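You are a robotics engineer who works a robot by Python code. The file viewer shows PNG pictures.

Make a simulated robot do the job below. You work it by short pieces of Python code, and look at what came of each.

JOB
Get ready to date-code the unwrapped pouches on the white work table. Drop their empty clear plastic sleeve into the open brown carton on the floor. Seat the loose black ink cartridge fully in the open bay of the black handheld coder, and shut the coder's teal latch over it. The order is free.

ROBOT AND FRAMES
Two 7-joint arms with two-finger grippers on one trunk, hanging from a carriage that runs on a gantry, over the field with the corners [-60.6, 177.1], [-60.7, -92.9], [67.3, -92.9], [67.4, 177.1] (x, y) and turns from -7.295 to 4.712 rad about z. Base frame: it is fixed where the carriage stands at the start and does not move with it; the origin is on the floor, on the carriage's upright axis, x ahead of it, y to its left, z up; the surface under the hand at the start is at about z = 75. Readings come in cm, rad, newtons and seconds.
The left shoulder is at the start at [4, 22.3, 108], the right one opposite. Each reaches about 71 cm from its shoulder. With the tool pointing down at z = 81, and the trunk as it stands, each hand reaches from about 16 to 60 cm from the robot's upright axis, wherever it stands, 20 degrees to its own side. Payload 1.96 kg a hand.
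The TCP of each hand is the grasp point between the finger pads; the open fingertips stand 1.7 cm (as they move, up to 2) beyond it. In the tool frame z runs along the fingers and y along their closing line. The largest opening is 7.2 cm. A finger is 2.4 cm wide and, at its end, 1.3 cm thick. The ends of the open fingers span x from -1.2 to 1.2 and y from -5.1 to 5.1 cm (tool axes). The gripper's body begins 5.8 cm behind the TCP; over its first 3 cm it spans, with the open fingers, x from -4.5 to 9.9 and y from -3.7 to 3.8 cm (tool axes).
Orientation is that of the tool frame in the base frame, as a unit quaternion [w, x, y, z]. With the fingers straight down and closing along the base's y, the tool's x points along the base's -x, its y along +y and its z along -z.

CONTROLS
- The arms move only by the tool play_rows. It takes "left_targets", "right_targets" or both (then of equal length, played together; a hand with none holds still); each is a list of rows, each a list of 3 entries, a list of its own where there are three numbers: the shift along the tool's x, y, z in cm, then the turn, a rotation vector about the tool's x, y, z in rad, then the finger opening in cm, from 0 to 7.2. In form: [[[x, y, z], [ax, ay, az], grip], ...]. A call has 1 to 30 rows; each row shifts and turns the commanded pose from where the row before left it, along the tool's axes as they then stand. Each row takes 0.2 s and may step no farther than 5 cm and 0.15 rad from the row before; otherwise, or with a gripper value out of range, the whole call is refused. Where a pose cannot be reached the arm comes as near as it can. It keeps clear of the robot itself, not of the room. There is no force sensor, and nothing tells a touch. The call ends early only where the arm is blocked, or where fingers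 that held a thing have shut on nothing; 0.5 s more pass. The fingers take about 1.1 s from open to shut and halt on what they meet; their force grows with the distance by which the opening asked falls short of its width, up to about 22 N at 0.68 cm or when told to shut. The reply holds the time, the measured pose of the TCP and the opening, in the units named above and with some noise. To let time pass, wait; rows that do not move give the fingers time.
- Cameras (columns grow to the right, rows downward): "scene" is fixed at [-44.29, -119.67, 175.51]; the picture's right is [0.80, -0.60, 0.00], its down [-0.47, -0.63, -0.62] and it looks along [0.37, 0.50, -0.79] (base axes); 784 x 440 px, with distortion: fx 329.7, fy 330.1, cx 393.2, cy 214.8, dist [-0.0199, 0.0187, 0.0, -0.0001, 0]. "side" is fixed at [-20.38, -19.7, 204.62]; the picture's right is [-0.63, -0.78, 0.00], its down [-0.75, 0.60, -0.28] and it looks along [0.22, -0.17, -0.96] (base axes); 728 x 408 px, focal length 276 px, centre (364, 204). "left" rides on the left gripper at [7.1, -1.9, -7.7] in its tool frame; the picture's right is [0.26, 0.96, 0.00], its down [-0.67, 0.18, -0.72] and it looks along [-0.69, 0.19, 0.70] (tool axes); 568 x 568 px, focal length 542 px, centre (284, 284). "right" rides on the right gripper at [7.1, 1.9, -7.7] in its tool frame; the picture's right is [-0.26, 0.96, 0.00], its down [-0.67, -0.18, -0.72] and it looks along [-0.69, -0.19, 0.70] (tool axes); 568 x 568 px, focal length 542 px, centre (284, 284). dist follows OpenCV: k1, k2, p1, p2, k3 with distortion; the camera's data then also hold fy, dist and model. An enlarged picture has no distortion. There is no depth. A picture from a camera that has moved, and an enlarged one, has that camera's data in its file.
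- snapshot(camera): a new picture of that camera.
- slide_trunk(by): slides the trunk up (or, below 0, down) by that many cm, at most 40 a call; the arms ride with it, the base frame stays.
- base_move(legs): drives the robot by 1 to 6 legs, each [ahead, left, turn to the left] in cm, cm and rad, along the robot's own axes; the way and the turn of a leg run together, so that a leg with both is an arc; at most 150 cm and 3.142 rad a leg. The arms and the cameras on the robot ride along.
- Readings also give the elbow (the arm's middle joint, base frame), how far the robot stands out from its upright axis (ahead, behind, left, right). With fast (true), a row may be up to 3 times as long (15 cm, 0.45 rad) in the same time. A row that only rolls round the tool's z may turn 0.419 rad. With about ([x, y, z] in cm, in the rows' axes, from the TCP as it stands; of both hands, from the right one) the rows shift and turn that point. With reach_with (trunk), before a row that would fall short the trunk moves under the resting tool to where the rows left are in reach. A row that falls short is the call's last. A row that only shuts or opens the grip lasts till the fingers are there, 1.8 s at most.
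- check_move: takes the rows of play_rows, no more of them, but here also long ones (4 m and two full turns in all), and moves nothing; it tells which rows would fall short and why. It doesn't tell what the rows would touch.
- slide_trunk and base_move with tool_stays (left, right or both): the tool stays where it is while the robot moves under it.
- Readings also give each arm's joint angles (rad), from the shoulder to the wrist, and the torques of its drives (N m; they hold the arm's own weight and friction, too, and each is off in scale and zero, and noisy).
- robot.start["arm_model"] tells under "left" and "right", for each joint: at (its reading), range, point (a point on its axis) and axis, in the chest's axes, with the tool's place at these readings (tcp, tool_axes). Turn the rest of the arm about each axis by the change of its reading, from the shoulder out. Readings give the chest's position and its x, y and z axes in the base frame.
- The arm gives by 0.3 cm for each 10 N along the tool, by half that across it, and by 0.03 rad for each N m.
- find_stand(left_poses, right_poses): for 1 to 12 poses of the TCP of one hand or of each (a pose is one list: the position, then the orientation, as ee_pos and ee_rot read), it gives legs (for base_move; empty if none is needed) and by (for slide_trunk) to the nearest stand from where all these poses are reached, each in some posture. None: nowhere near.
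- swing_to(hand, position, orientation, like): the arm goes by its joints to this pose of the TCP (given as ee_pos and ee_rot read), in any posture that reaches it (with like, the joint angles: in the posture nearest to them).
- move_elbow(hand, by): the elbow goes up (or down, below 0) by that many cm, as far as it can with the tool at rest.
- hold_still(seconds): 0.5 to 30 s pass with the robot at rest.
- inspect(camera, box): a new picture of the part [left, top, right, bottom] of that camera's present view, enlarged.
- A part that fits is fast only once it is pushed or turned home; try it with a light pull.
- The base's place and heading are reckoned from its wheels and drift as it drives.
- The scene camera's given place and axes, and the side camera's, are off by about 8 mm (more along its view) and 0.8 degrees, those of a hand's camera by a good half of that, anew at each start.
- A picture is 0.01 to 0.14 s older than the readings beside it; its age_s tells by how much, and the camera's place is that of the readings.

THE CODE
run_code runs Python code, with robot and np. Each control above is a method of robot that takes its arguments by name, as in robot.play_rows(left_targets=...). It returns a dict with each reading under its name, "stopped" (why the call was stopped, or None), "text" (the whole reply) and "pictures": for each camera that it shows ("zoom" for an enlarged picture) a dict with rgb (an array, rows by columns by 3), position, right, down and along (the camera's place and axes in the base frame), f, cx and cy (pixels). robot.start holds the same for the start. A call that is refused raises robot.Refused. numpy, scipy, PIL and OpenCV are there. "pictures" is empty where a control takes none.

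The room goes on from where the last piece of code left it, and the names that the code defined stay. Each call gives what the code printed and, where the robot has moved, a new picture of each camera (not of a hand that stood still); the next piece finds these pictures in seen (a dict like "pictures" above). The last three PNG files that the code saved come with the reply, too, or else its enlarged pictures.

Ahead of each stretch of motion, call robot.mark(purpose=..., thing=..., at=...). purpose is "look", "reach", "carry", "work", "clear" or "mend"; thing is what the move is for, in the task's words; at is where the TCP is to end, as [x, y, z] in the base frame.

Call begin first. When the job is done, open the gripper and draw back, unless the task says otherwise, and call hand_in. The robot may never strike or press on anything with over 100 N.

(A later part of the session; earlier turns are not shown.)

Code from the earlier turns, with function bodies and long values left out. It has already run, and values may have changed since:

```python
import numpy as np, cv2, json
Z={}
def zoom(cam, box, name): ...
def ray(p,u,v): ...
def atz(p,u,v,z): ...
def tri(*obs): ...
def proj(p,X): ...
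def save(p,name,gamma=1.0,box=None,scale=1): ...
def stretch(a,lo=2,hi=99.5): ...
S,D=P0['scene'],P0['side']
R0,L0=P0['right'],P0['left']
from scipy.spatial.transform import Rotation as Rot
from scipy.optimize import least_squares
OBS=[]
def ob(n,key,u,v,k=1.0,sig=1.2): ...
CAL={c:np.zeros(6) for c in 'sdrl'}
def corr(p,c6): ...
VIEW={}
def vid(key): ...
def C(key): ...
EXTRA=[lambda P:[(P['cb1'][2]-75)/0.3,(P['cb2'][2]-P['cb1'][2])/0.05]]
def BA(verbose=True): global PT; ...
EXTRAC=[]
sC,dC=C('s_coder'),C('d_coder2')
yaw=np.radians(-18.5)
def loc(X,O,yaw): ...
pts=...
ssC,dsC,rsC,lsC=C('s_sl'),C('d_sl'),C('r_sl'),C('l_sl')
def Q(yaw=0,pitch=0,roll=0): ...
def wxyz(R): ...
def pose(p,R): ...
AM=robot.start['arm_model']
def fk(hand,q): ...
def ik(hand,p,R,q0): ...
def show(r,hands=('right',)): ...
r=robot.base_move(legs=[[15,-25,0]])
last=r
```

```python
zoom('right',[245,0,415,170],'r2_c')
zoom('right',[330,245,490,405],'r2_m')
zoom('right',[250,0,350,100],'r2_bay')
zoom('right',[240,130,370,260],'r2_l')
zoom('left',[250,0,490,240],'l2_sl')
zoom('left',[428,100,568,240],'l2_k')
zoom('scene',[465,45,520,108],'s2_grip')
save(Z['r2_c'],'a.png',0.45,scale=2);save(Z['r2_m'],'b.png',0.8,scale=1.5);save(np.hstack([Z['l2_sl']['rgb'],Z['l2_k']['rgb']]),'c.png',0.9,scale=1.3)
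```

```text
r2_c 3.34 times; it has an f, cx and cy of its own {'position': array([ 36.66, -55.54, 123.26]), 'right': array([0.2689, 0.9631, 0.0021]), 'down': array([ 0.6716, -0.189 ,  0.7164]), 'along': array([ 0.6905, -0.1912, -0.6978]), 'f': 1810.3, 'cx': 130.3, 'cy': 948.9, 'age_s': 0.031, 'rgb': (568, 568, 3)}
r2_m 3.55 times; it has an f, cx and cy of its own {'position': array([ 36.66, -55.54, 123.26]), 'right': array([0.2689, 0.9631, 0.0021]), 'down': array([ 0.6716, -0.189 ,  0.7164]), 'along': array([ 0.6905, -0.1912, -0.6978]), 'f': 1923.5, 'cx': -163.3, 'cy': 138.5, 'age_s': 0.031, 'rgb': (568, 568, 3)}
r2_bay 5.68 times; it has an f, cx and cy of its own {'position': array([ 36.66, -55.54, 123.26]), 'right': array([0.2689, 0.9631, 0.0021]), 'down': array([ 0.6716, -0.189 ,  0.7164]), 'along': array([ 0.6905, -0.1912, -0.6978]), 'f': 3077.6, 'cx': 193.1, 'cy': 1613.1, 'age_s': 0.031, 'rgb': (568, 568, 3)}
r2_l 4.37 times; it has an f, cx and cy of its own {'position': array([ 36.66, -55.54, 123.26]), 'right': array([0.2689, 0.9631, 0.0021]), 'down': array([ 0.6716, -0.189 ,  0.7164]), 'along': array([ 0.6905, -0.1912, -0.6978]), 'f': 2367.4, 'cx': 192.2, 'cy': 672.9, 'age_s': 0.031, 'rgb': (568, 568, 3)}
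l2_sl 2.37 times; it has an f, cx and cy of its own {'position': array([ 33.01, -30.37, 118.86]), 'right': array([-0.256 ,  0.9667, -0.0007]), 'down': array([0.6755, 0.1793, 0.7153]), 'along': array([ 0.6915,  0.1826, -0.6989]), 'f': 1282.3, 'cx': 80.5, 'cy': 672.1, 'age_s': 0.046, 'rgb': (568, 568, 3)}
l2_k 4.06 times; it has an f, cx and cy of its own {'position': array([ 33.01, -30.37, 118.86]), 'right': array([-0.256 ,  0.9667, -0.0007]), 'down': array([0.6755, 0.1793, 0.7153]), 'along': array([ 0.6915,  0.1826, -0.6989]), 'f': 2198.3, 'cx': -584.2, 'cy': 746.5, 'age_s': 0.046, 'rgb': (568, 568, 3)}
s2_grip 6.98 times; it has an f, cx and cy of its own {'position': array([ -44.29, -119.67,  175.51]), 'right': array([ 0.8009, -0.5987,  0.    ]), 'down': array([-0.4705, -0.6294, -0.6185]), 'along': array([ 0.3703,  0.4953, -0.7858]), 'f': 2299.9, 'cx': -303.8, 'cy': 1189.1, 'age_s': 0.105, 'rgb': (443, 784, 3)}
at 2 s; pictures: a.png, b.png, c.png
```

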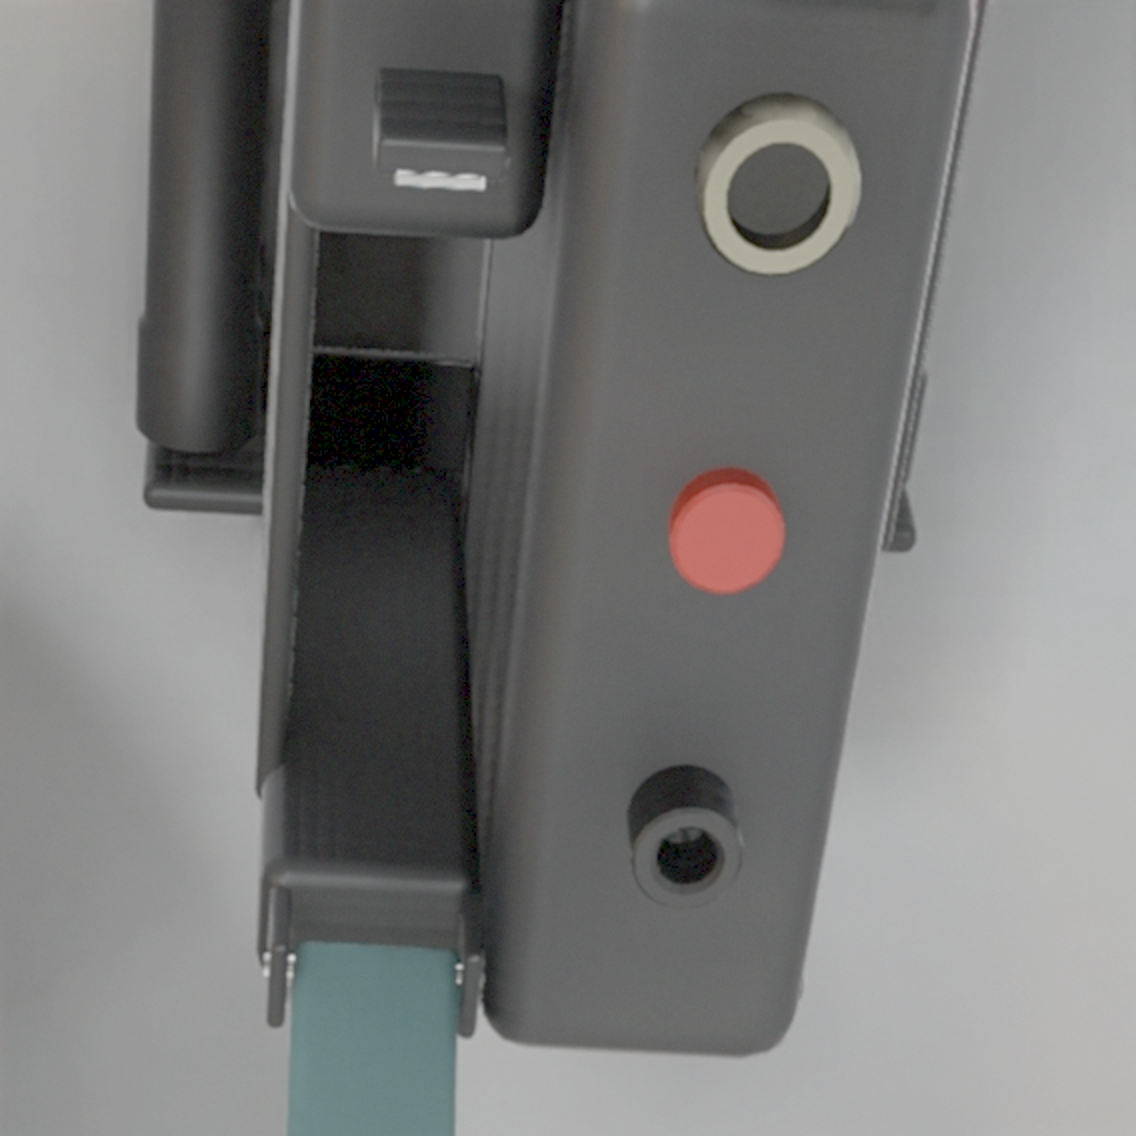

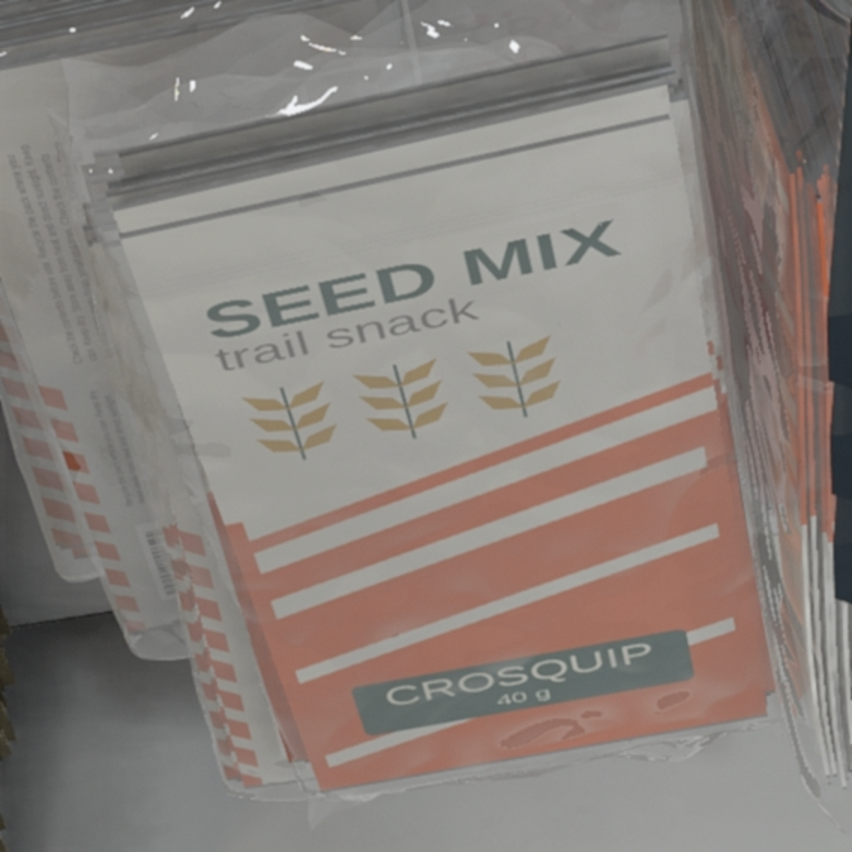

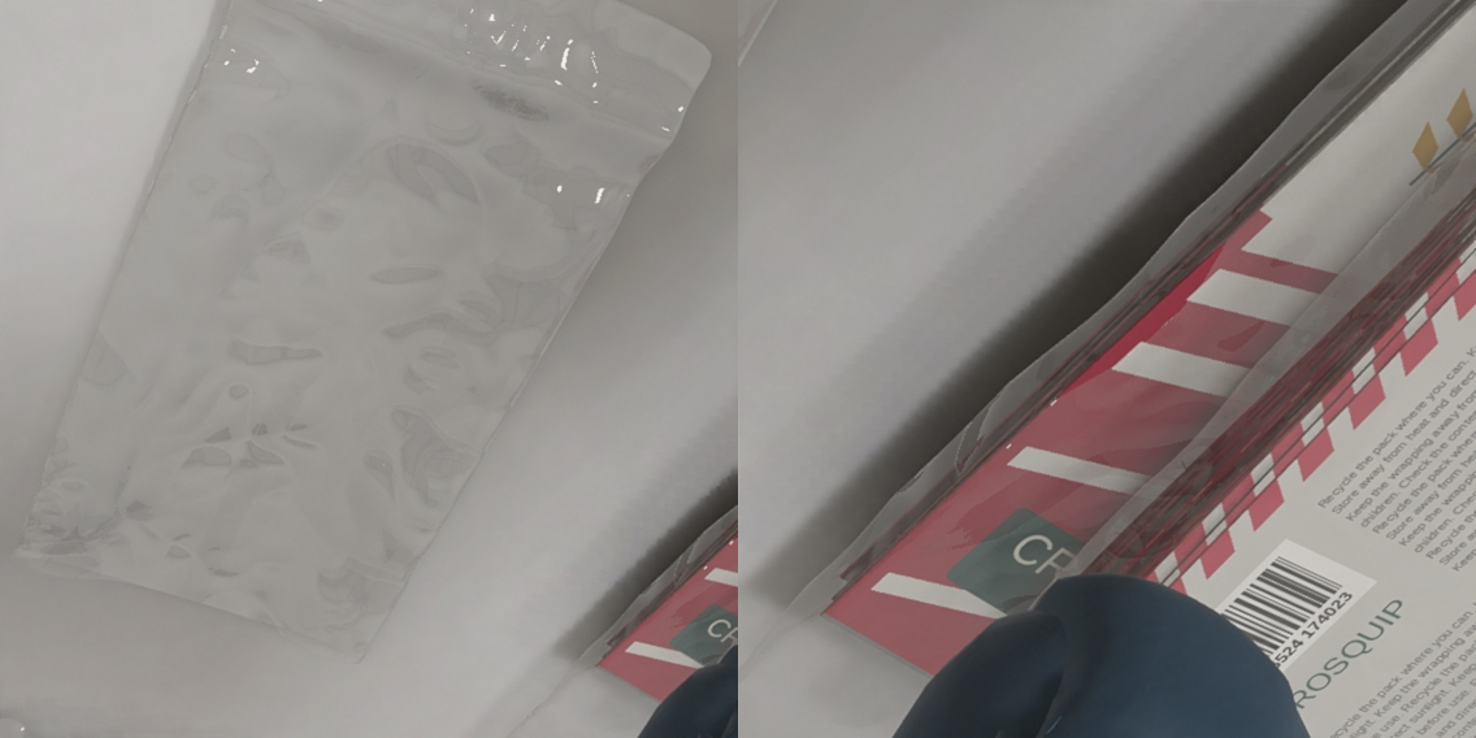

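```python
for n,key,u,v,k in [('red','r2_c',726,538,2),('ring','r2_c',779,194,2),('blk','r2_c',688,856,2),('mX','r2_m',589,241,1.5),('ms1','r2_m',298,678,1.5),('ms2','r2_m',718,530,1.5),('ms3','r2_m',328,762,1.5),
   ('kc','l2_k',822-738.4,614,1.3),('ks','l2_k',1015-738.4,455,1.3),('bc','l2_k',1286-738.4,540,1.3),
   ('A','s_sl',153,326,1.4),('A','d_sl',513,539,1.4),('A','l_sl',476,190,1.2),('A','l2_sl',711,49,1.3),
   ('C','s_sl',997,318,1.4),('C','d_sl',540,52,1.4),('C','r_sl',310,645,1.2),('C','l2_sl',14,556,1.3),
   ('D','s_sl',748,100,1.4),('D','d_sl',299,180,1.4),('D','l2_sl',359,663,1.3)]:
    ob(n,key,u,v,k,sig=3 if n in 'ACD' else 1.5)
# the start views lie in a frame that has drifted a little against the present one
DR=np.zeros(3)
def drift(p,d):
    Rz=Rot.from_euler('z',d[2]).as_matrix();q=dict(p)
    q['position']=Rz@p['position']+[d[0],d[1],0]
    for a in('right','down','along'): q[a]=Rz@p[a]
    return q
def isstart(k): return k[:2] in('r_','l_')
def C(key):
    p=drift(Z[key],DR) if isstart(key) else Z[key]
    return corr(p,CAL[key[0]]+VIEW.get(vid(key),0))
def BA(verbose=True,only=None):
    global PT,DR
    names=sorted({o[0] for o in OBS})
    names=[n for n in names if sum(o[0]==n for o in OBS)>1]
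    obs=[o for o in OBS if o[0] in names]
    views=sorted({vid(o[1]) for o in obs if o[1][0] in 'rl'})
    X0=[tri(*[(C(o[1]),o[2],o[3]) for o in obs if o[0]==n])[0] for n in names]
    nv=len(views);b=27+6*nv
    x0=np.concatenate([np.concatenate([CAL[c] for c in 'sdrl']),DR,np.zeros(6*nv),np.ravel(X0)])
    keys=sorted({o[1] for o in obs});vk={k:vid(k) for k in keys}
    def f(x):
        cal={c:x[6*i:6*i+6] for i,c in enumerate('sdrl')};d=x[24:27]
        vw={v:x[27+6*i:33+6*i] for i,v in enumerate(views)}
        P={n:x[b+3*i:b+3+3*i] for i,n in enumerate(names)}
        cams={k:corr(drift(Z[k],d) if isstart(k) else Z[k],cal[k[0]]+vw.get(vk[k],0)) for k in keys}
        r=[]
        for n,k,u,v,s in obs: r+=list((proj(cams[k],P[n])-[u,v])/s)
        for c in 'sd': r+=list(cal[c]/[.5,.5,.8,.009,.009,.009])
        for c in 'rl': r+=list(cal[c]/[.3,.3,.45,.005,.005,.005])
        r+=list(d/[.3,.3,.005])
        for v in views: r+=list(vw[v]/[.05,.05,.05,.0015,.0015,.0015])
        for e in EXTRA: r+=list(e(P))
        for e in EXTRAC: r+=list(e(cal))
        return np.array(r)
    s=least_squares(f,x0,loss='soft_l1',f_scale=2.0,x_scale='jac',max_nfev=30)
    x=s.x
    cov=np.linalg.inv(s.jac.T@s.jac);sd=np.sqrt(np.diag(cov))
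    for i,c in enumerate('sdrl'):
        CAL[c]=x[6*i:6*i+6]
        if verbose: print(c,CAL[c].round(4),sd[6*i:6*i+6].round(4))
    DR=x[24:27];print('drift',DR.round(4))
    for i,v in enumerate(views): VIEW[v]=x[27+6*i:33+6*i]
    PT={n:x[b+3*i:b+3+3*i] for i,n in enumerate(names)}
    r=f(x)
    if verbose:
        for i,n in enumerate(names):
            if only is None or n in only: print(n,PT[n].round(2),sd[b+3*i:b+3+3*i].round(2),[round(float(np.hypot(*r[2*j:2*j+2])),1) for j,o in enumerate(obs) if o[0]==n])
BA()
zoom('right',[0,200,260,460],'r2_fa');zoom('right',[308,100,568,400],'r2_fb')
zoom('left',[0,100,260,400],'l2_fa');zoom('left',[308,190,568,450],'l2_fb')
save(np.hstack([Z['r2_fa']['rgb'],Z['r2_fb']['rgb']]),'a.png',0.45,scale=1.3)
save(np.hstack([Z['l2_fa']['rgb'],Z['l2_fb']['rgb']]),'b.png',0.4,scale=1.3)
```

```text
s [-0.0207  0.04   -0.4063  0.0074  0.0011 -0.0078] [0.3897 0.3901 0.5435 0.0032 0.0029 0.0032]
d [ 0.3296  0.2011  0.2986  0.0012 -0.0021 -0.0061] [0.4376 0.3621 0.4894 0.0031 0.0035 0.003 ]
r [-0.0136 -0.2462  0.8081  0.0055 -0.0118 -0.0036] [0.2341 0.2486 0.2925 0.0038 0.0041 0.0034]
l [ 0.0725  0.3044 -0.1514 -0.0025 -0.0014  0.0025] [0.2569 0.2851 0.3293 0.0044 0.0041 0.0035]
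drift [-0.103  -0.1282  0.0009]
A [ 44.3  -11.71  75.67] [0.37 0.31 0.36] [0.4, 0.6, 0.6, 1.3]
C [ 63.3  -25.37  75.88] [0.42 0.31 0.38] [0.3, 0.3, 1.0, 1.0]
D [ 64.63 -13.39  75.78] [0.45 0.35 0.43] [0.8, 0.2, 0.9]
PE [45.72  6.86 79.69] [0.39 0.35 0.39] [0.1, 0.1]
bc [56.33 -1.14 79.95] [0.39 0.33 0.36] [0.5, 0.4, 0.5, 0.5]
blk [ 56.6  -56.97  88.36] [0.34 0.27 0.29] [0.1, 0.5, 0.1]
c1 [ 34.54 -66.74  85.82] [0.33 0.28 0.27] [0.5, 1.3]
c2 [ 34.46 -68.41  85.8 ] [0.33 0.28 0.27] [0.0, 0.1]
c3 [ 40.27 -68.47  85.79] [0.34 0.28 0.27] [0.1, 0.2]
c4 [ 40.32 -66.71  85.78] [0.34 0.28 0.27] [0.0, 0.1]
cb1 [ 34.53 -66.71  75.14] [0.34 0.3  0.26] [0.2, 0.5]
cb2 [ 34.57 -68.4   75.14] [0.34 0.3  0.26] [0.3, 0.7]
f2 [-89.97 -35.34  45.35] [0.61 0.51 0.63] [0.1, 0.1]
f3 [-61.05 -30.74  45.26] [0.52 0.46 0.6 ] [0.3, 0.4]
f4 [-54.17 -74.64  45.77] [0.5  0.46 0.57] [0.1, 0.2]
f5 [-90.47 -39.7   45.9 ] [0.61 0.51 0.62] [0.2, 0.2]
kc [61.4  -6.72 77.6 ] [0.4  0.33 0.37] [0.2, 0.7, 0.4, 0.3]
kr [52.48  7.01 79.93] [0.41 0.36 0.4 ] [0.3, 0.3]
ks [57.2  -5.11 77.74] [0.39 0.33 0.36] [1.8, 0.5, 0.3, 1.0]
mX [ 77.58 -51.8   85.84] [0.4 0.3 0.3] [0.8, 0.7, 0.2, 0.5]
ms1 [ 89.58 -58.86  85.91] [0.44 0.32 0.32] [0.4, 0.1, 0.6, 0.4]
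ms2 [ 86.67 -49.98  85.94] [0.43 0.31 0.31] [0.9, 0.5, 0.3, 0.7]
ms3 [ 92.92 -58.7   85.92] [0.46 0.33 0.32] [0.1, 0.2, 0.0, 0.3]
pX [ 38.2  -39.51  75.86] [0.33 0.27 0.28] [0.1, 0.4, 0.4]
pc1 [ 35.06 -46.48  75.72] [0.33 0.27 0.27] [0.4, 0.7, 0.2]
pc2 [ 35.64 -37.91  75.76] [0.33 0.27 0.28] [0.1, 0.1]
pr [ 42.59 -38.36  75.86] [0.34 0.27 0.29] [0.3, 0.7, 0.6]
ps [ 50.64 -39.2   75.84] [0.35 0.28 0.3 ] [0.1, 0.1]
pw [ 42.62 -41.47  75.89] [0.34 0.27 0.28] [0.1, 0.8, 0.6]
pw2 [ 42.51 -43.35  75.86] [0.34 0.27 0.28] [0.1, 0.8, 0.6]
red [ 53.63 -55.95  87.76] [0.34 0.26 0.28] [0.7, 0.4, 0.2]
ring [ 50.46 -54.88  87.95] [0.33 0.26 0.28] [0.5, 0.8, 0.0]
r2_fa 2.18 times; it has an f, cx and cy of its own {'position': array([ 36.66, -55.54, 123.26]), 'right': array([0.2689, 0.9631, 0.0021]), 'down': array([ 0.6716, -0.189 ,  0.7164]), 'along': array([ 0.6905, -0.1912, -0.6978]), 'f': 1183.7, 'cx': 620.4, 'cy': 183.5, 'age_s': 0.031, 'rgb': (568, 568, 3)}
r2_fb 1.89 times; it has an f, cx and cy of its own {'position': array([ 36.66, -55.54, 123.26]), 'right': array([0.2689, 0.9631, 0.0021]), 'down': array([ 0.6716, -0.189 ,  0.7164]), 'along': array([ 0.6905, -0.1912, -0.6978]), 'f': 1025.9, 'cx': 30.3, 'cy': 348.4, 'age_s': 0.031, 'rgb': (568, 568, 3)}
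l2_fa 1.89 times; it has an f, cx and cy of its own {'position': array([ 33.01, -30.37, 118.86]), 'right': array([-0.256 ,  0.9667, -0.0007]), 'down': array([0.6755, 0.1793, 0.7153]), 'along': array([ 0.6915,  0.1826, -0.6989]), 'f': 1025.9, 'cx': 537.7, 'cy': 348.4, 'age_s': 0.046, 'rgb': (568, 568, 3)}
l2_fb 2.18 times; it has an f, cx and cy of its own {'position': array([ 33.01, -30.37, 118.86]), 'right': array([-0.256 ,  0.9667, -0.0007]), 'down': array([0.6755, 0.1793, 0.7153]), 'along': array([ 0.6915,  0.1826, -0.6989]), 'f': 1183.7, 'cx': -52.4, 'cy': 205.4, 'age_s': 0.046, 'rgb': (568, 568, 3)}
at 2 s; pictures: a.png, b.png
```

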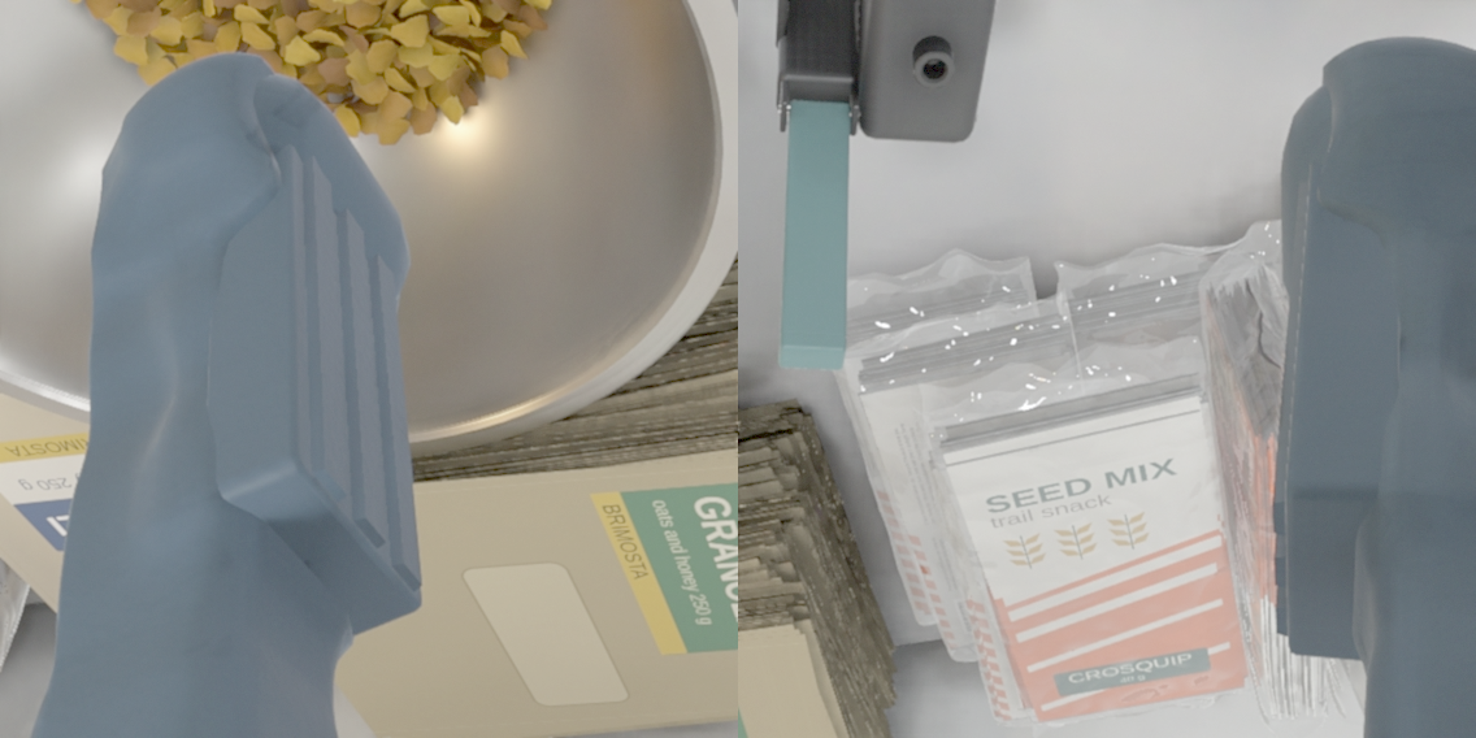

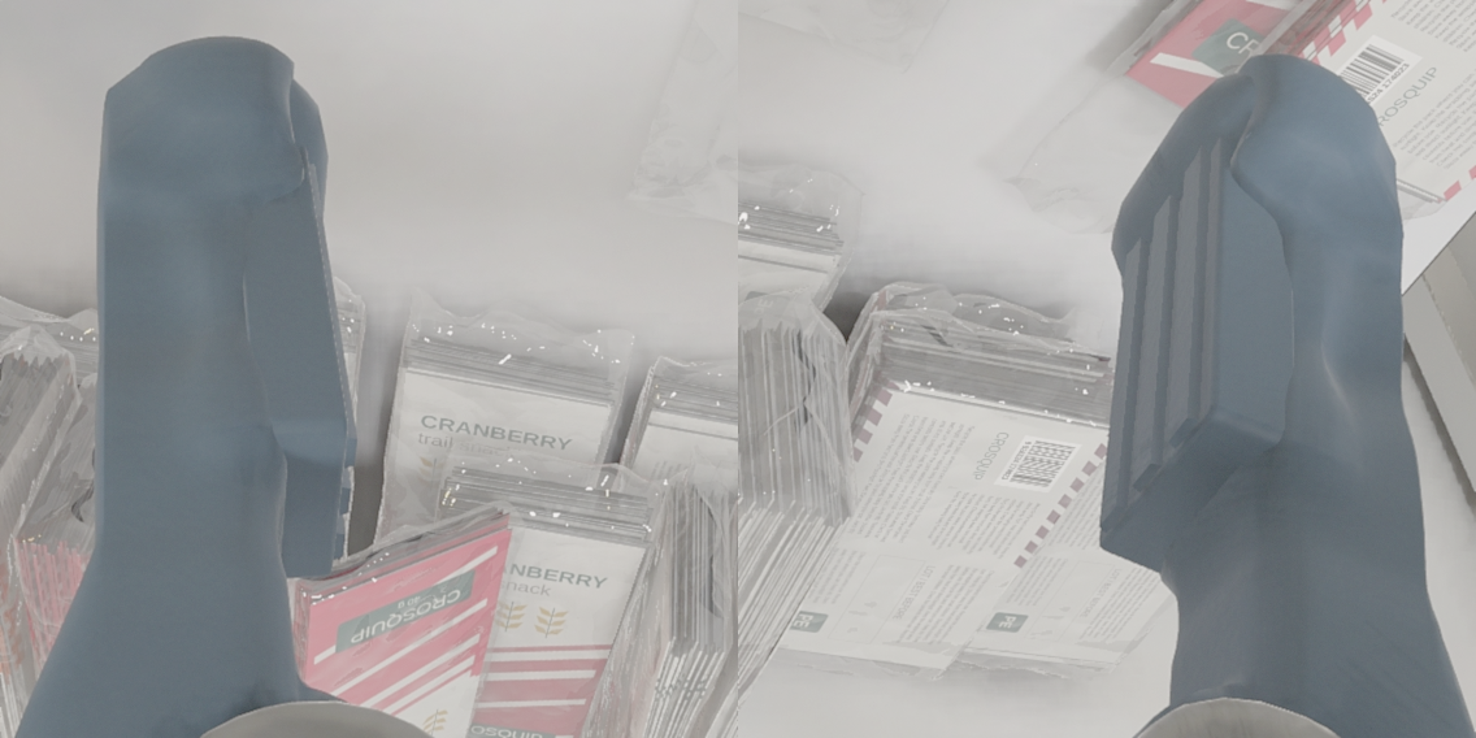

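```python
def qR(q): return Rot.from_quat([q[1],q[2],q[3],q[0]])
NOM={'r':dict(position=np.array([7.1,1.9,-7.72]),right=np.array([-0.263,0.9648,0]),down=np.array([-0.6731,-0.1838,-0.7163]),along=np.array([-0.6912,-0.188,0.6978])),
     'l':dict(position=np.array([7.1,-1.9,-7.72]),right=np.array([0.263,0.9648,0]),down=np.array([-0.6731,0.1838,-0.7163]),along=np.array([-0.6912,0.188,0.6978]))}
def toolcam(key):
    q=dict(Z[key]);q.update(NOM[key[0]]);return q
o2=738.4
FO=[('F1',1,-1,'r2_fa',292,146),('F1',1,1,'r2_fb',1311-o2,166),('F1',1,-1,'l2_fa',313,165),('F1',1,1,'l2_fb',1222-o2,139),
('F2',1,-1,'r2_fa',311,470),('F2',1,1,'r2_fb',1277-o2,502),('F2',1,-1,'l2_fa',354,435),('F2',1,1,'l2_fb',1204-o2,415),('F2',-1,-1,'r2_fa',421,584),('F2',-1,1,'l2_fb',1101-o2,526),
('F3',1,-1,'r2_fa',104,172),('F3',1,-1,'l2_fa',106,91),('F3',1,1,'l2_fb',1395-o2,165),
('F4',1,-1,'r2_fa',225,500),('F4',1,1,'l2_fb',1278-o2,445),('F4',1,-1,'l2_fa',287,455),('F4',1,1,'r2_fb',1358-o2,522)]
FO=[(a,b,c,d,e/1.3,f/1.3) for a,b,c,d,e,f in FO]
Z['r_0']=R0;Z['l_0']=L0
FO+=[('K',1,1,'r_0',525,521.5),('K',1,-1,'l_0',127.5,446.5),('K',1,1,'l_0',507.5,492.5)]
fn=['F1','F2','F3','F4','K']
def ff(x):
    cal={'r':x[:6],'l':x[6:12]};P={n:x[12+3*i:15+3*i] for i,n in enumerate(fn)};r=[]
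    for n,sx,sy,k,u,v in FO: r+=list((proj(corr(toolcam(k),cal[k[0]]),P[n]*[sx,sy,1])-[u,v])/2.5)
    for c in 'rl': r+=list((cal[c]-CAL[c])/[.25,.25,.3,.004,.004,.0035])
    r.append((P['F3'][1]-5.07)/0.07)
    return np.array(r)
s=least_squares(ff,np.r_[CAL['r'],CAL['l'],.8,3.6,1,.8,2.8,-2,1,5,1,.9,3.3,-2,1.2,2.5,-5])
sd=np.sqrt(np.diag(np.linalg.inv(s.jac.T@s.jac)))
print(s.x[:12].reshape(2,6).round(4),sd[:12].round(3));print(s.x[12:].reshape(-1,3).round(2));print(s.fun[:2*len(FO)].round(1))
FX=s.x.copy()
```

```text
[[-0.0132 -0.0634  0.9839 -0.0006 -0.0181 -0.0098]
 [-0.3612  0.2586 -0.1246 -0.0022 -0.004   0.0053]] [0.033 0.151 0.157 0.004 0.003 0.002 0.037 0.15  0.162 0.004 0.003 0.002]
[[ 0.77  3.58  0.51]
 [ 0.64  2.78 -2.11]
 [ 0.78  5.09  0.69]
 [ 0.8   3.11 -2.44]
 [ 0.82  2.47 -4.97]]
[-0.2  0.6 -1.1  1.5 -0.9 -2.6 -0.2  0.3  0.8 -1.6  0.2 -0.5  0.2  0.8 -1.4 -0.3 -1.1  0.9  1.2  1.2 -0.4 -0.7 -0.2  1.7  0.  -1.   0.5  2.2 -0.4  1.5  1.2
 -2.1  0.6 -1.7  0.3 -0.3  0.3  0.3  0.   0.1]
at 2 s; pictures: none, as the robot has not moved
```

```python
nF=2*len(FO);idx=list(range(nF))+[len(s.fun)-1]
J=s.jac[idx];r0=s.fun[idx];Jc,Jp=J[:,:12],J[:,12:]
Pn=np.eye(len(idx))-Jp@np.linalg.pinv(Jp)
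FJ,Fr=Pn@Jc/1.5,Pn@r0/1.5
EXTRAC[:]=[lambda cal: Fr+FJ@(np.r_[cal['r'],cal['l']]-FX[:12])]
BA(only=['c1','c2','c3','c4','cb1','red','ring','blk','A','C','D'])
cc=np.mean([PT[n] for n in('c1','c2','c3','c4')],0);print('cart',cc)
CMD={'right':[np.array([43.76,-57.52,115.46]),Q(-0.006),7.2],'left':[np.array([40.14,-28.47,111.12]),Q(-0.006),7.2]}
def plan(hand,wps,n,blend=True):
    """wps: control points (pos,R,grip); a B-spline through start and end, eased in and out"""
    from scipy.interpolate import BSpline
    p0,R0_,g0=CMD[hand]
    V=[np.r_[p0,0,0,0,g0]]+[np.r_[p,(R*R0_.inv()).as_rotvec(),g] for p,R,g in wps]
    V=np.array(V,float);k=min(2 if blend else 1,len(V)-1)
    t=np.r_[[0]*k,np.linspace(0,1,len(V)-k+1),[1]*k]
    Y=BSpline(t,V,k)(np.linspace(0,1,1001))
    L=np.r_[0,np.cumsum(np.linalg.norm(np.diff(Y*[1,1,1,25,25,25,.3],axis=0),axis=1))]
    tt=np.arange(1,n+1)/n;e=0.25*tt+0.75*(0.5-0.5*np.cos(np.pi*tt))
    Ys=np.array([np.interp(e*L[-1],L,Y[:,j]) for j in range(7)]).T
    return [(y[:3],Rot.from_rotvec(y[3:6])*R0_,float(y[6])) for y in Ys]
def rows_of(hand,seq):
    p,R,g=CMD[hand];rows=[]
    for p1,R1,g1 in seq:
        rows.append([[float(a) for a in R.inv().apply(np.array(p1)-p)],[float(a) for a in (R.inv()*R1).as_rotvec()],float(np.clip(g1,0,7.2))]);p,R=np.array(p1,float),R1
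    return rows
def run(hand,seq,check=True):
    global last
    rows=rows_of(hand,seq)
    r=robot.play_rows(**{hand+'_targets':rows});last=r
    CMD[hand]=[np.array(seq[-1][0],float),seq[-1][1],seq[-1][2]]
    show(r,(hand,));print('cmd',CMD[hand][0].round(2),'err',(np.array(r[hand+'_ee_pos'])-CMD[hand][0]).round(2))
    if r['stopped']: print(r['text'])
    return r
def chk(hand,seq): print(robot.check_move(**{hand+'_targets':rows_of(hand,seq)})['text'])
seq=plan('right',[([cc[0],cc[1],102],Q(0),5.0),([cc[0],cc[1],90.5],Q(0),5.0)],10)
chk('right',seq)
```

```text
s [ 0.1355 -0.0391 -0.5938  0.0051  0.0031 -0.0087] [0.3173 0.366  0.5075 0.0027 0.0024 0.0027]
d [ 0.1704  0.1483  0.4242  0.0037  0.0006 -0.0063] [0.3993 0.3436 0.4748 0.0028 0.003  0.0024]
r [-0.007  -0.0981  1.0495  0.0035 -0.0188 -0.009 ] [0.0329 0.1762 0.1998 0.0032 0.0033 0.0023]
l [-0.3742  0.1784 -0.0566 -0.0037 -0.0028  0.0035] [0.0392 0.1737 0.2105 0.0034 0.0033 0.0024]
drift [-0.0834 -0.0669  0.0007]
A [ 44.51 -12.14  75.5 ] [0.24 0.18 0.33] [0.7, 0.7, 0.5, 1.4]
C [ 63.48 -25.85  75.79] [0.3  0.18 0.36] [0.4, 0.3, 0.9, 1.1]
D [ 64.85 -13.85  75.65] [0.34 0.24 0.4 ] [0.8, 0.1, 1.0]
blk [ 56.87 -57.36  88.32] [0.22 0.12 0.28] [0.2, 0.2, 0.0]
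c1 [ 34.74 -67.16  85.83] [0.22 0.16 0.26] [0.5, 1.3]
c2 [ 34.66 -68.83  85.81] [0.22 0.16 0.26] [0.0, 0.1]
c3 [ 40.48 -68.9   85.81] [0.23 0.16 0.27] [0.1, 0.2]
c4 [ 40.53 -67.14  85.8 ] [0.23 0.16 0.27] [0.0, 0.1]
cb1 [ 34.73 -67.17  75.15] [0.23 0.16 0.25] [0.2, 0.5]
red [ 53.9  -56.35  87.71] [0.21 0.12 0.28] [0.8, 0.1, 0.3]
ring [ 50.73 -55.27  87.89] [0.2  0.11 0.27] [0.6, 0.7, 0.1]
cart [ 37.60148408 -68.00812681  85.81199274]
every row is in reach
at 2 s; pictures: scene, side
```

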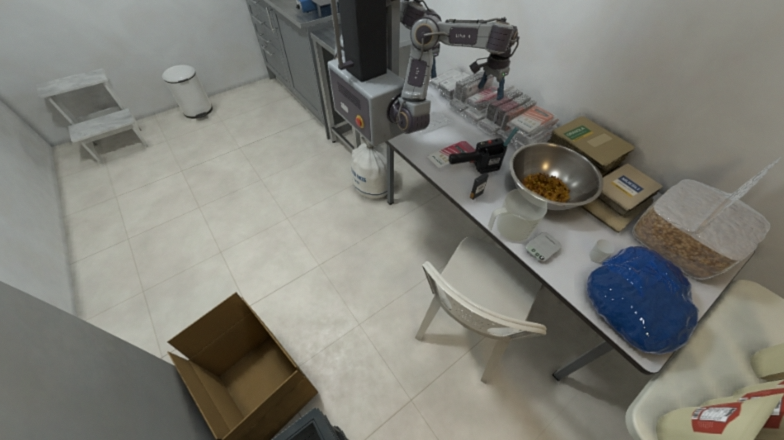

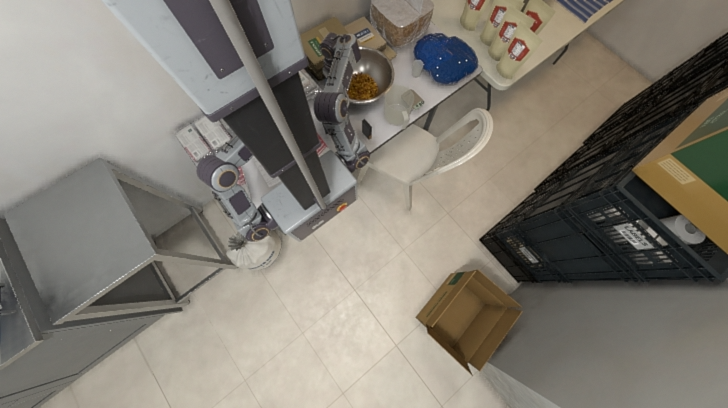

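```python
robot.mark(purpose='reach',thing='black ink cartridge',at=[37.6,-68.0,85.6])
r=run('right',seq)
zoom('right',[130,0,400,270],'r3_c')
zoom('scene',[462,140,512,202],'s3_g')
save(Z['r3_c'],'a.png',0.5,scale=1.6);save(Z['s3_g'],'b.png',0.6,box=(200,0,600,443),scale=2.2)
```

```text
t 4.9 stopped None base [14.94, -24.82, -0.006] chest [14.96, -24.65, 108.02]
right [37.54, -68.03, 90.3] ypr [-0.23  0.11  0.11] w 5.05 q [2.288, -0.021, -1.257, 2.215, -0.904, -0.405, -0.651] tau [7.32, -3.17, -2.82, -2.0, -0.01, 0.01, 0.09] elbow [39.29, -49.11, 124.65]
cmd [ 37.6  -68.01  90.5 ] err [-0.06 -0.02 -0.2 ]
r3_c 2.10 times; it has an f, cx and cy of its own {'position': array([ 30.28, -66.01,  98.23]), 'right': array([ 0.2648,  0.9643, -0.0003]), 'down': array([ 0.6727, -0.1845,  0.7165]), 'along': array([ 0.6909, -0.1899, -0.6975]), 'f': 1139.8, 'cx': 324.0, 'cy': 597.5, 'age_s': 0.034, 'rgb': (568, 568, 3)}
s3_g 7.13 times; it has an f, cx and cy of its own {'position': array([ -44.29, -119.67,  175.51]), 'right': array([ 0.8009, -0.5987,  0.    ]), 'down': array([-0.4705, -0.6294, -0.6185]), 'along': array([ 0.3703,  0.4953, -0.7858]), 'f': 2352.0, 'cx': -278.8, 'cy': 534.3, 'age_s': 0.074, 'rgb': (443, 784, 3)}
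at 5 s; pictures: scene, right, side, a.png, b.png
```

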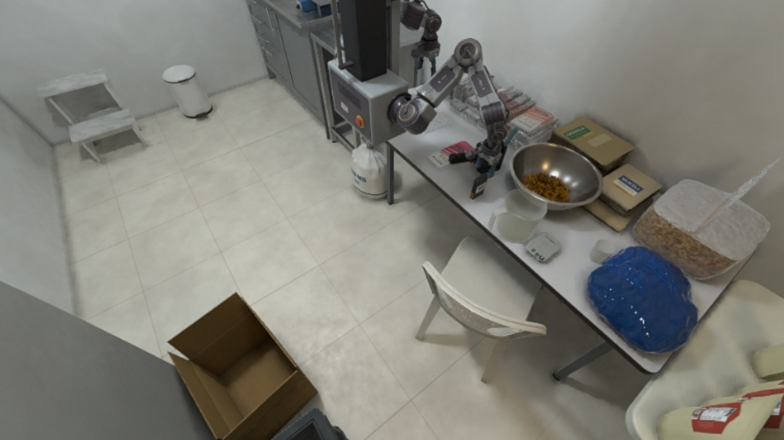

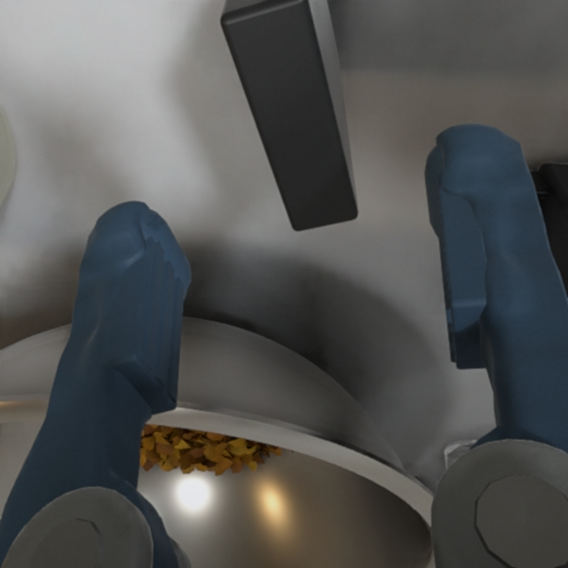

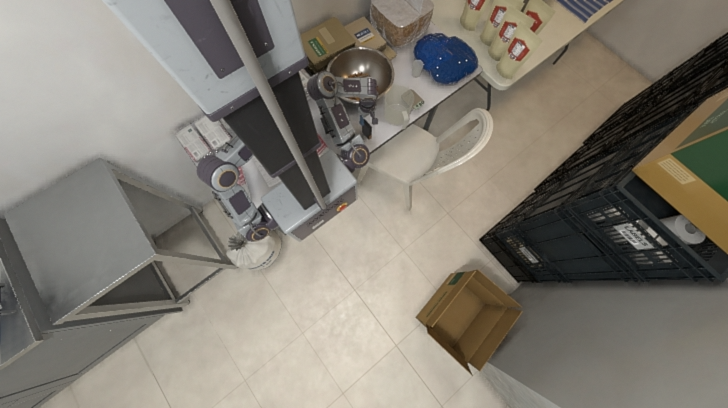

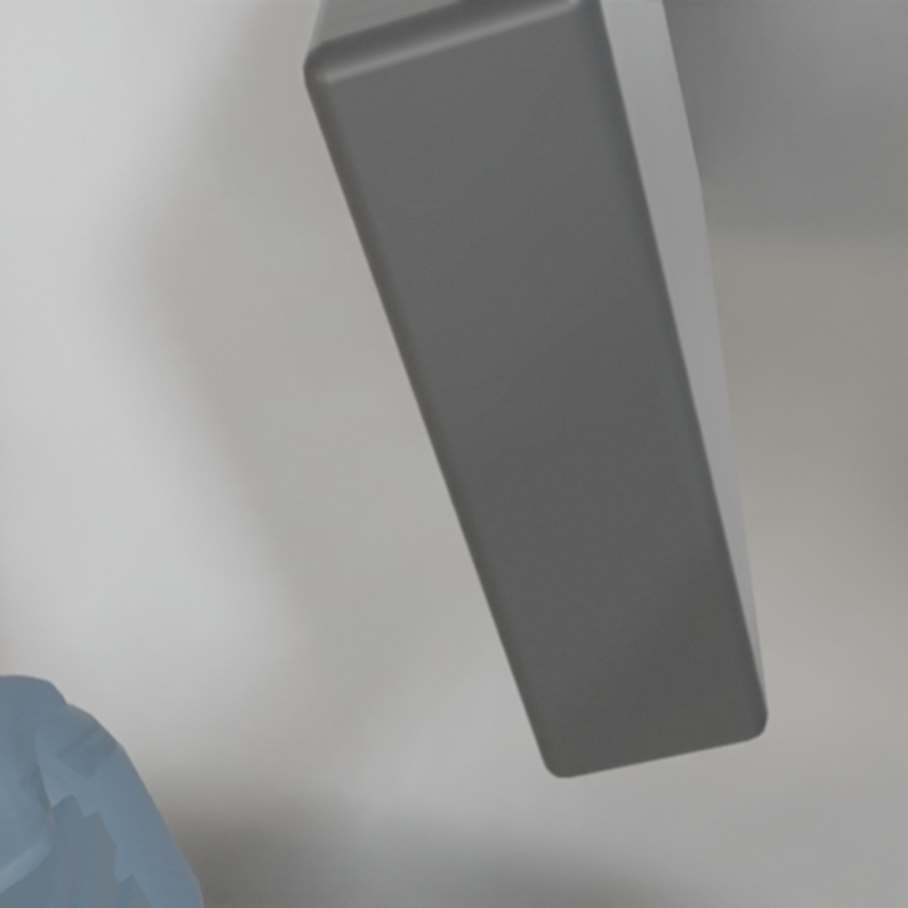

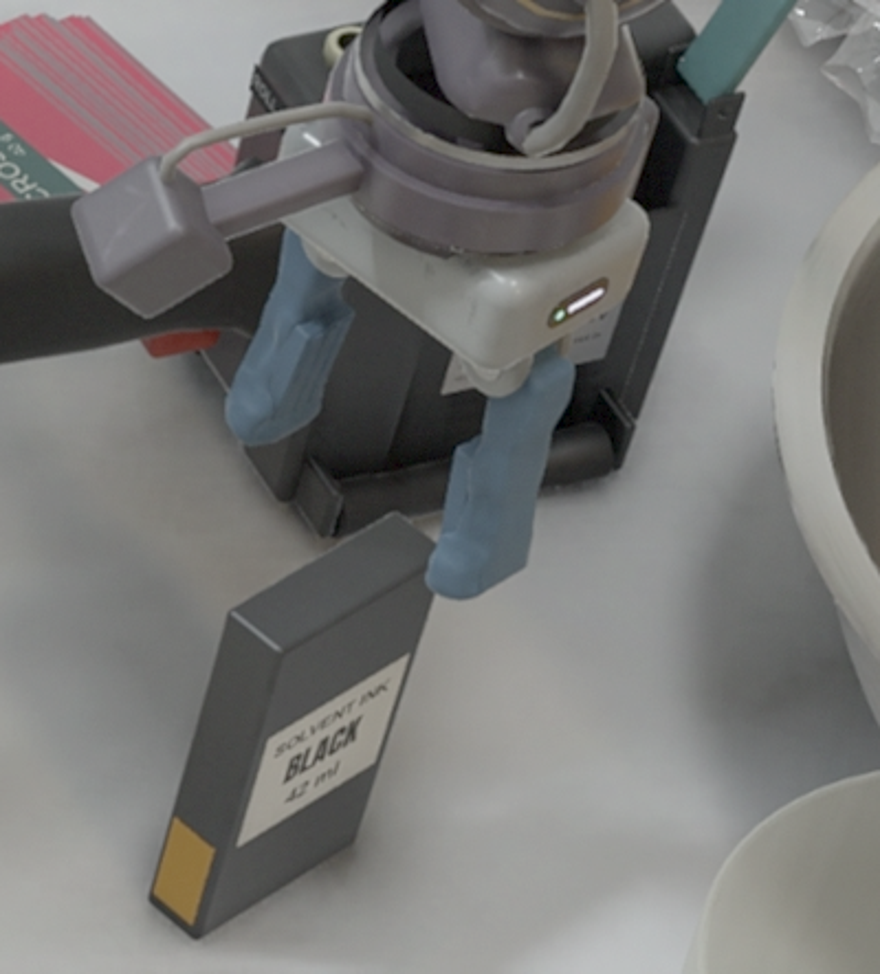

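```python
c3=C('r3_c')
cs={'c2':(313,66),'c1':(593,-10),'c3':(556,776),'c4':(764,730)}
for n,(u,v) in cs.items(): print(n,atz(c3,u/1.6,v/1.6,85.78).round(2),PT[n].round(2))
for u,v in [(312,105),(544,760),(600,0),(759,690),(570,778),(755,738)]: print(atz(c3,u/1.6,v/1.6,85.75).round(2))
for n,(u,v) in cs.items(): ob(n,'r3_c',u,v,1.6,sig=4)
BA(only=['c1','c2','c3','c4','cb1','red','ring','blk','A','C','D'])
cc=np.mean([PT[n] for n in('c1','c2','c3','c4')],0);print('cart',cc)
def tcp_from_cam(key):
    p=Z[key];n=NOM[key[0]]
    A=np.array([p['right'],p['down'],p['along']]).T;B=np.array([n['right'],n['down'],n['along']]).T
    R=Rot.from_matrix(A@B.T);return p['position']-R.apply(n['position']),R
for k in('r_coder','r2_c','r3_c'):
    t,R=tcp_from_cam(k);print(t.round(2),(R*Q(0).inv()).as_euler('ZYX',degrees=True).round(2))
t=fk('right',np.array(r['right_joint angles']))[0];print(Rot.from_euler('z',-0.0063).apply(t)+r['chest position'])
```

```text
c2 [ 34.52 -68.75  85.78] [ 34.66 -68.83  85.81]
c1 [ 34.56 -67.    85.78] [ 34.74 -67.16  85.83]
c3 [ 40.34 -68.77  85.78] [ 40.48 -68.9   85.81]
c4 [ 40.3  -67.02  85.78] [ 40.53 -67.14  85.8 ]
[ 34.75 -68.85  85.75]
[ 40.17 -68.83  85.75]
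[ 34.64 -66.98  85.75]
[ 39.92 -66.99  85.75]
[ 40.41 -68.67  85.75]
[ 40.39 -67.11  85.75]
s [ 0.0394 -0.0814 -0.5088  0.005   0.0026 -0.0069] [0.305  0.3253 0.4107 0.0025 0.0023 0.0022]
d [ 0.159   0.046   0.4289  0.002   0.0005 -0.0054] [0.3979 0.3333 0.4134 0.0025 0.0029 0.0023]
r [-0.0083 -0.0667  1.0442  0.006  -0.0187 -0.0084] [0.0285 0.167  0.1938 0.0026 0.0027 0.0023]
l [-0.3817  0.2009 -0.0587 -0.0024 -0.0019  0.0042] [0.0383 0.1653 0.2047 0.0031 0.0032 0.0024]
drift [-0.0767  0.0003  0.0001]
A [ 44.46 -12.07  75.48] [0.23 0.17 0.31] [0.6, 0.7, 0.6, 1.5]
C [ 63.42 -25.79  75.72] [0.3  0.16 0.34] [0.3, 0.3, 0.8, 0.9]
D [ 64.8  -13.8   75.59] [0.34 0.23 0.39] [0.8, 0.1, 0.9]
blk [ 56.79 -57.31  88.24] [0.21 0.09 0.26] [0.5, 0.1, 0.2]
c1 [ 34.61 -67.04  85.76] [0.17 0.07 0.23] [1.4, 1.0, 0.6]
c2 [ 34.54 -68.76  85.78] [0.16 0.08 0.23] [0.4, 0.3, 0.4]
c3 [ 40.38 -68.8   85.74] [0.19 0.08 0.23] [0.3, 0.2, 0.3]
c4 [ 40.41 -67.05  85.72] [0.2  0.08 0.24] [0.2, 0.2, 0.4]
cb1 [ 34.61 -67.07  75.09] [0.2  0.11 0.22] [0.2, 0.5]
red [ 53.82 -56.3   87.64] [0.2  0.08 0.25] [1.1, 0.1, 0.4]
ring [ 50.65 -55.21  87.82] [0.19 0.08 0.25] [0.9, 0.6, 0.1]
cart [ 37.4840057  -67.91345944  85.74940449]
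[ 28.95 -32.71 115.54] [-0.03 -0.    0.05]
[ 43.75 -57.47 115.54] [-0.35 -0.03  0.1 ]
[ 37.38 -67.93  90.51] [-0.11 -0.01 -0.03]
[ 37.48522778 -68.05507583  90.31744439]
at 5 s; pictures: none, as the robot has not moved
```

```python
g0=CMD['right'][0]+[0.08,0.02,-5.05]
seq=plan('right',[(g0,Q(0),3.4)],5)+[(g0,Q(0),3.0),(g0,Q(0),0.0)]
r=run('right',seq)
zoom('right',[100,0,568,468],'r4_c')
zoom('scene',[462,150,512,202],'s4_g')
save(Z['r4_c'],'a.png',0.5,scale=1.6);save(Z['s4_g'],'b.png',0.6,box=(200,0,600,443),scale=2.2)
t,R=tcp_from_cam('r4_c');print(t.round(2),(R*Q(0).inv()).as_euler('ZYX',degrees=True).round(2))
```

```text
t 7.1 stopped None base [14.94, -24.82, -0.006] chest [14.96, -24.65, 108.04]
right [37.61, -67.83, 85.15] ypr [-0.23  0.12  0.23] w 1.89 q [2.147, 0.058, -1.148, 2.187, -0.885, -0.232, -0.632] tau [7.6, -2.24, -2.87, -1.08, -0.01, 0.0, 0.03] elbow [41.35, -51.04, 121.52]
cmd [ 37.68 -67.99  85.45] err [-0.07  0.16 -0.3 ]
r4_c 1.21 times; it has an f, cx and cy of its own {'position': array([ 30.35, -66.05,  93.1 ]), 'right': array([0.2662, 0.9639, 0.0031]), 'down': array([ 0.673 , -0.1881,  0.7153]), 'along': array([ 0.6902, -0.1883, -0.6987]), 'f': 657.6, 'cx': 223.3, 'cy': 344.7, 'age_s': 0.017, 'rgb': (568, 568, 3)}
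s4_g 8.51 times; it has an f, cx and cy of its own {'position': array([ -44.29, -119.67,  175.51]), 'right': array([ 0.8009, -0.5987,  0.    ]), 'down': array([-0.4705, -0.6294, -0.6185]), 'along': array([ 0.3703,  0.4953, -0.7858]), 'f': 2804.4, 'cx': -407.8, 'cy': 551.8, 'age_s': 0.057, 'rgb': (443, 784, 3)}
[ 37.44 -67.95  85.37] [-0.19  0.03  0.18]
at 7 s; pictures: scene, right, side, a.png, b.png
```

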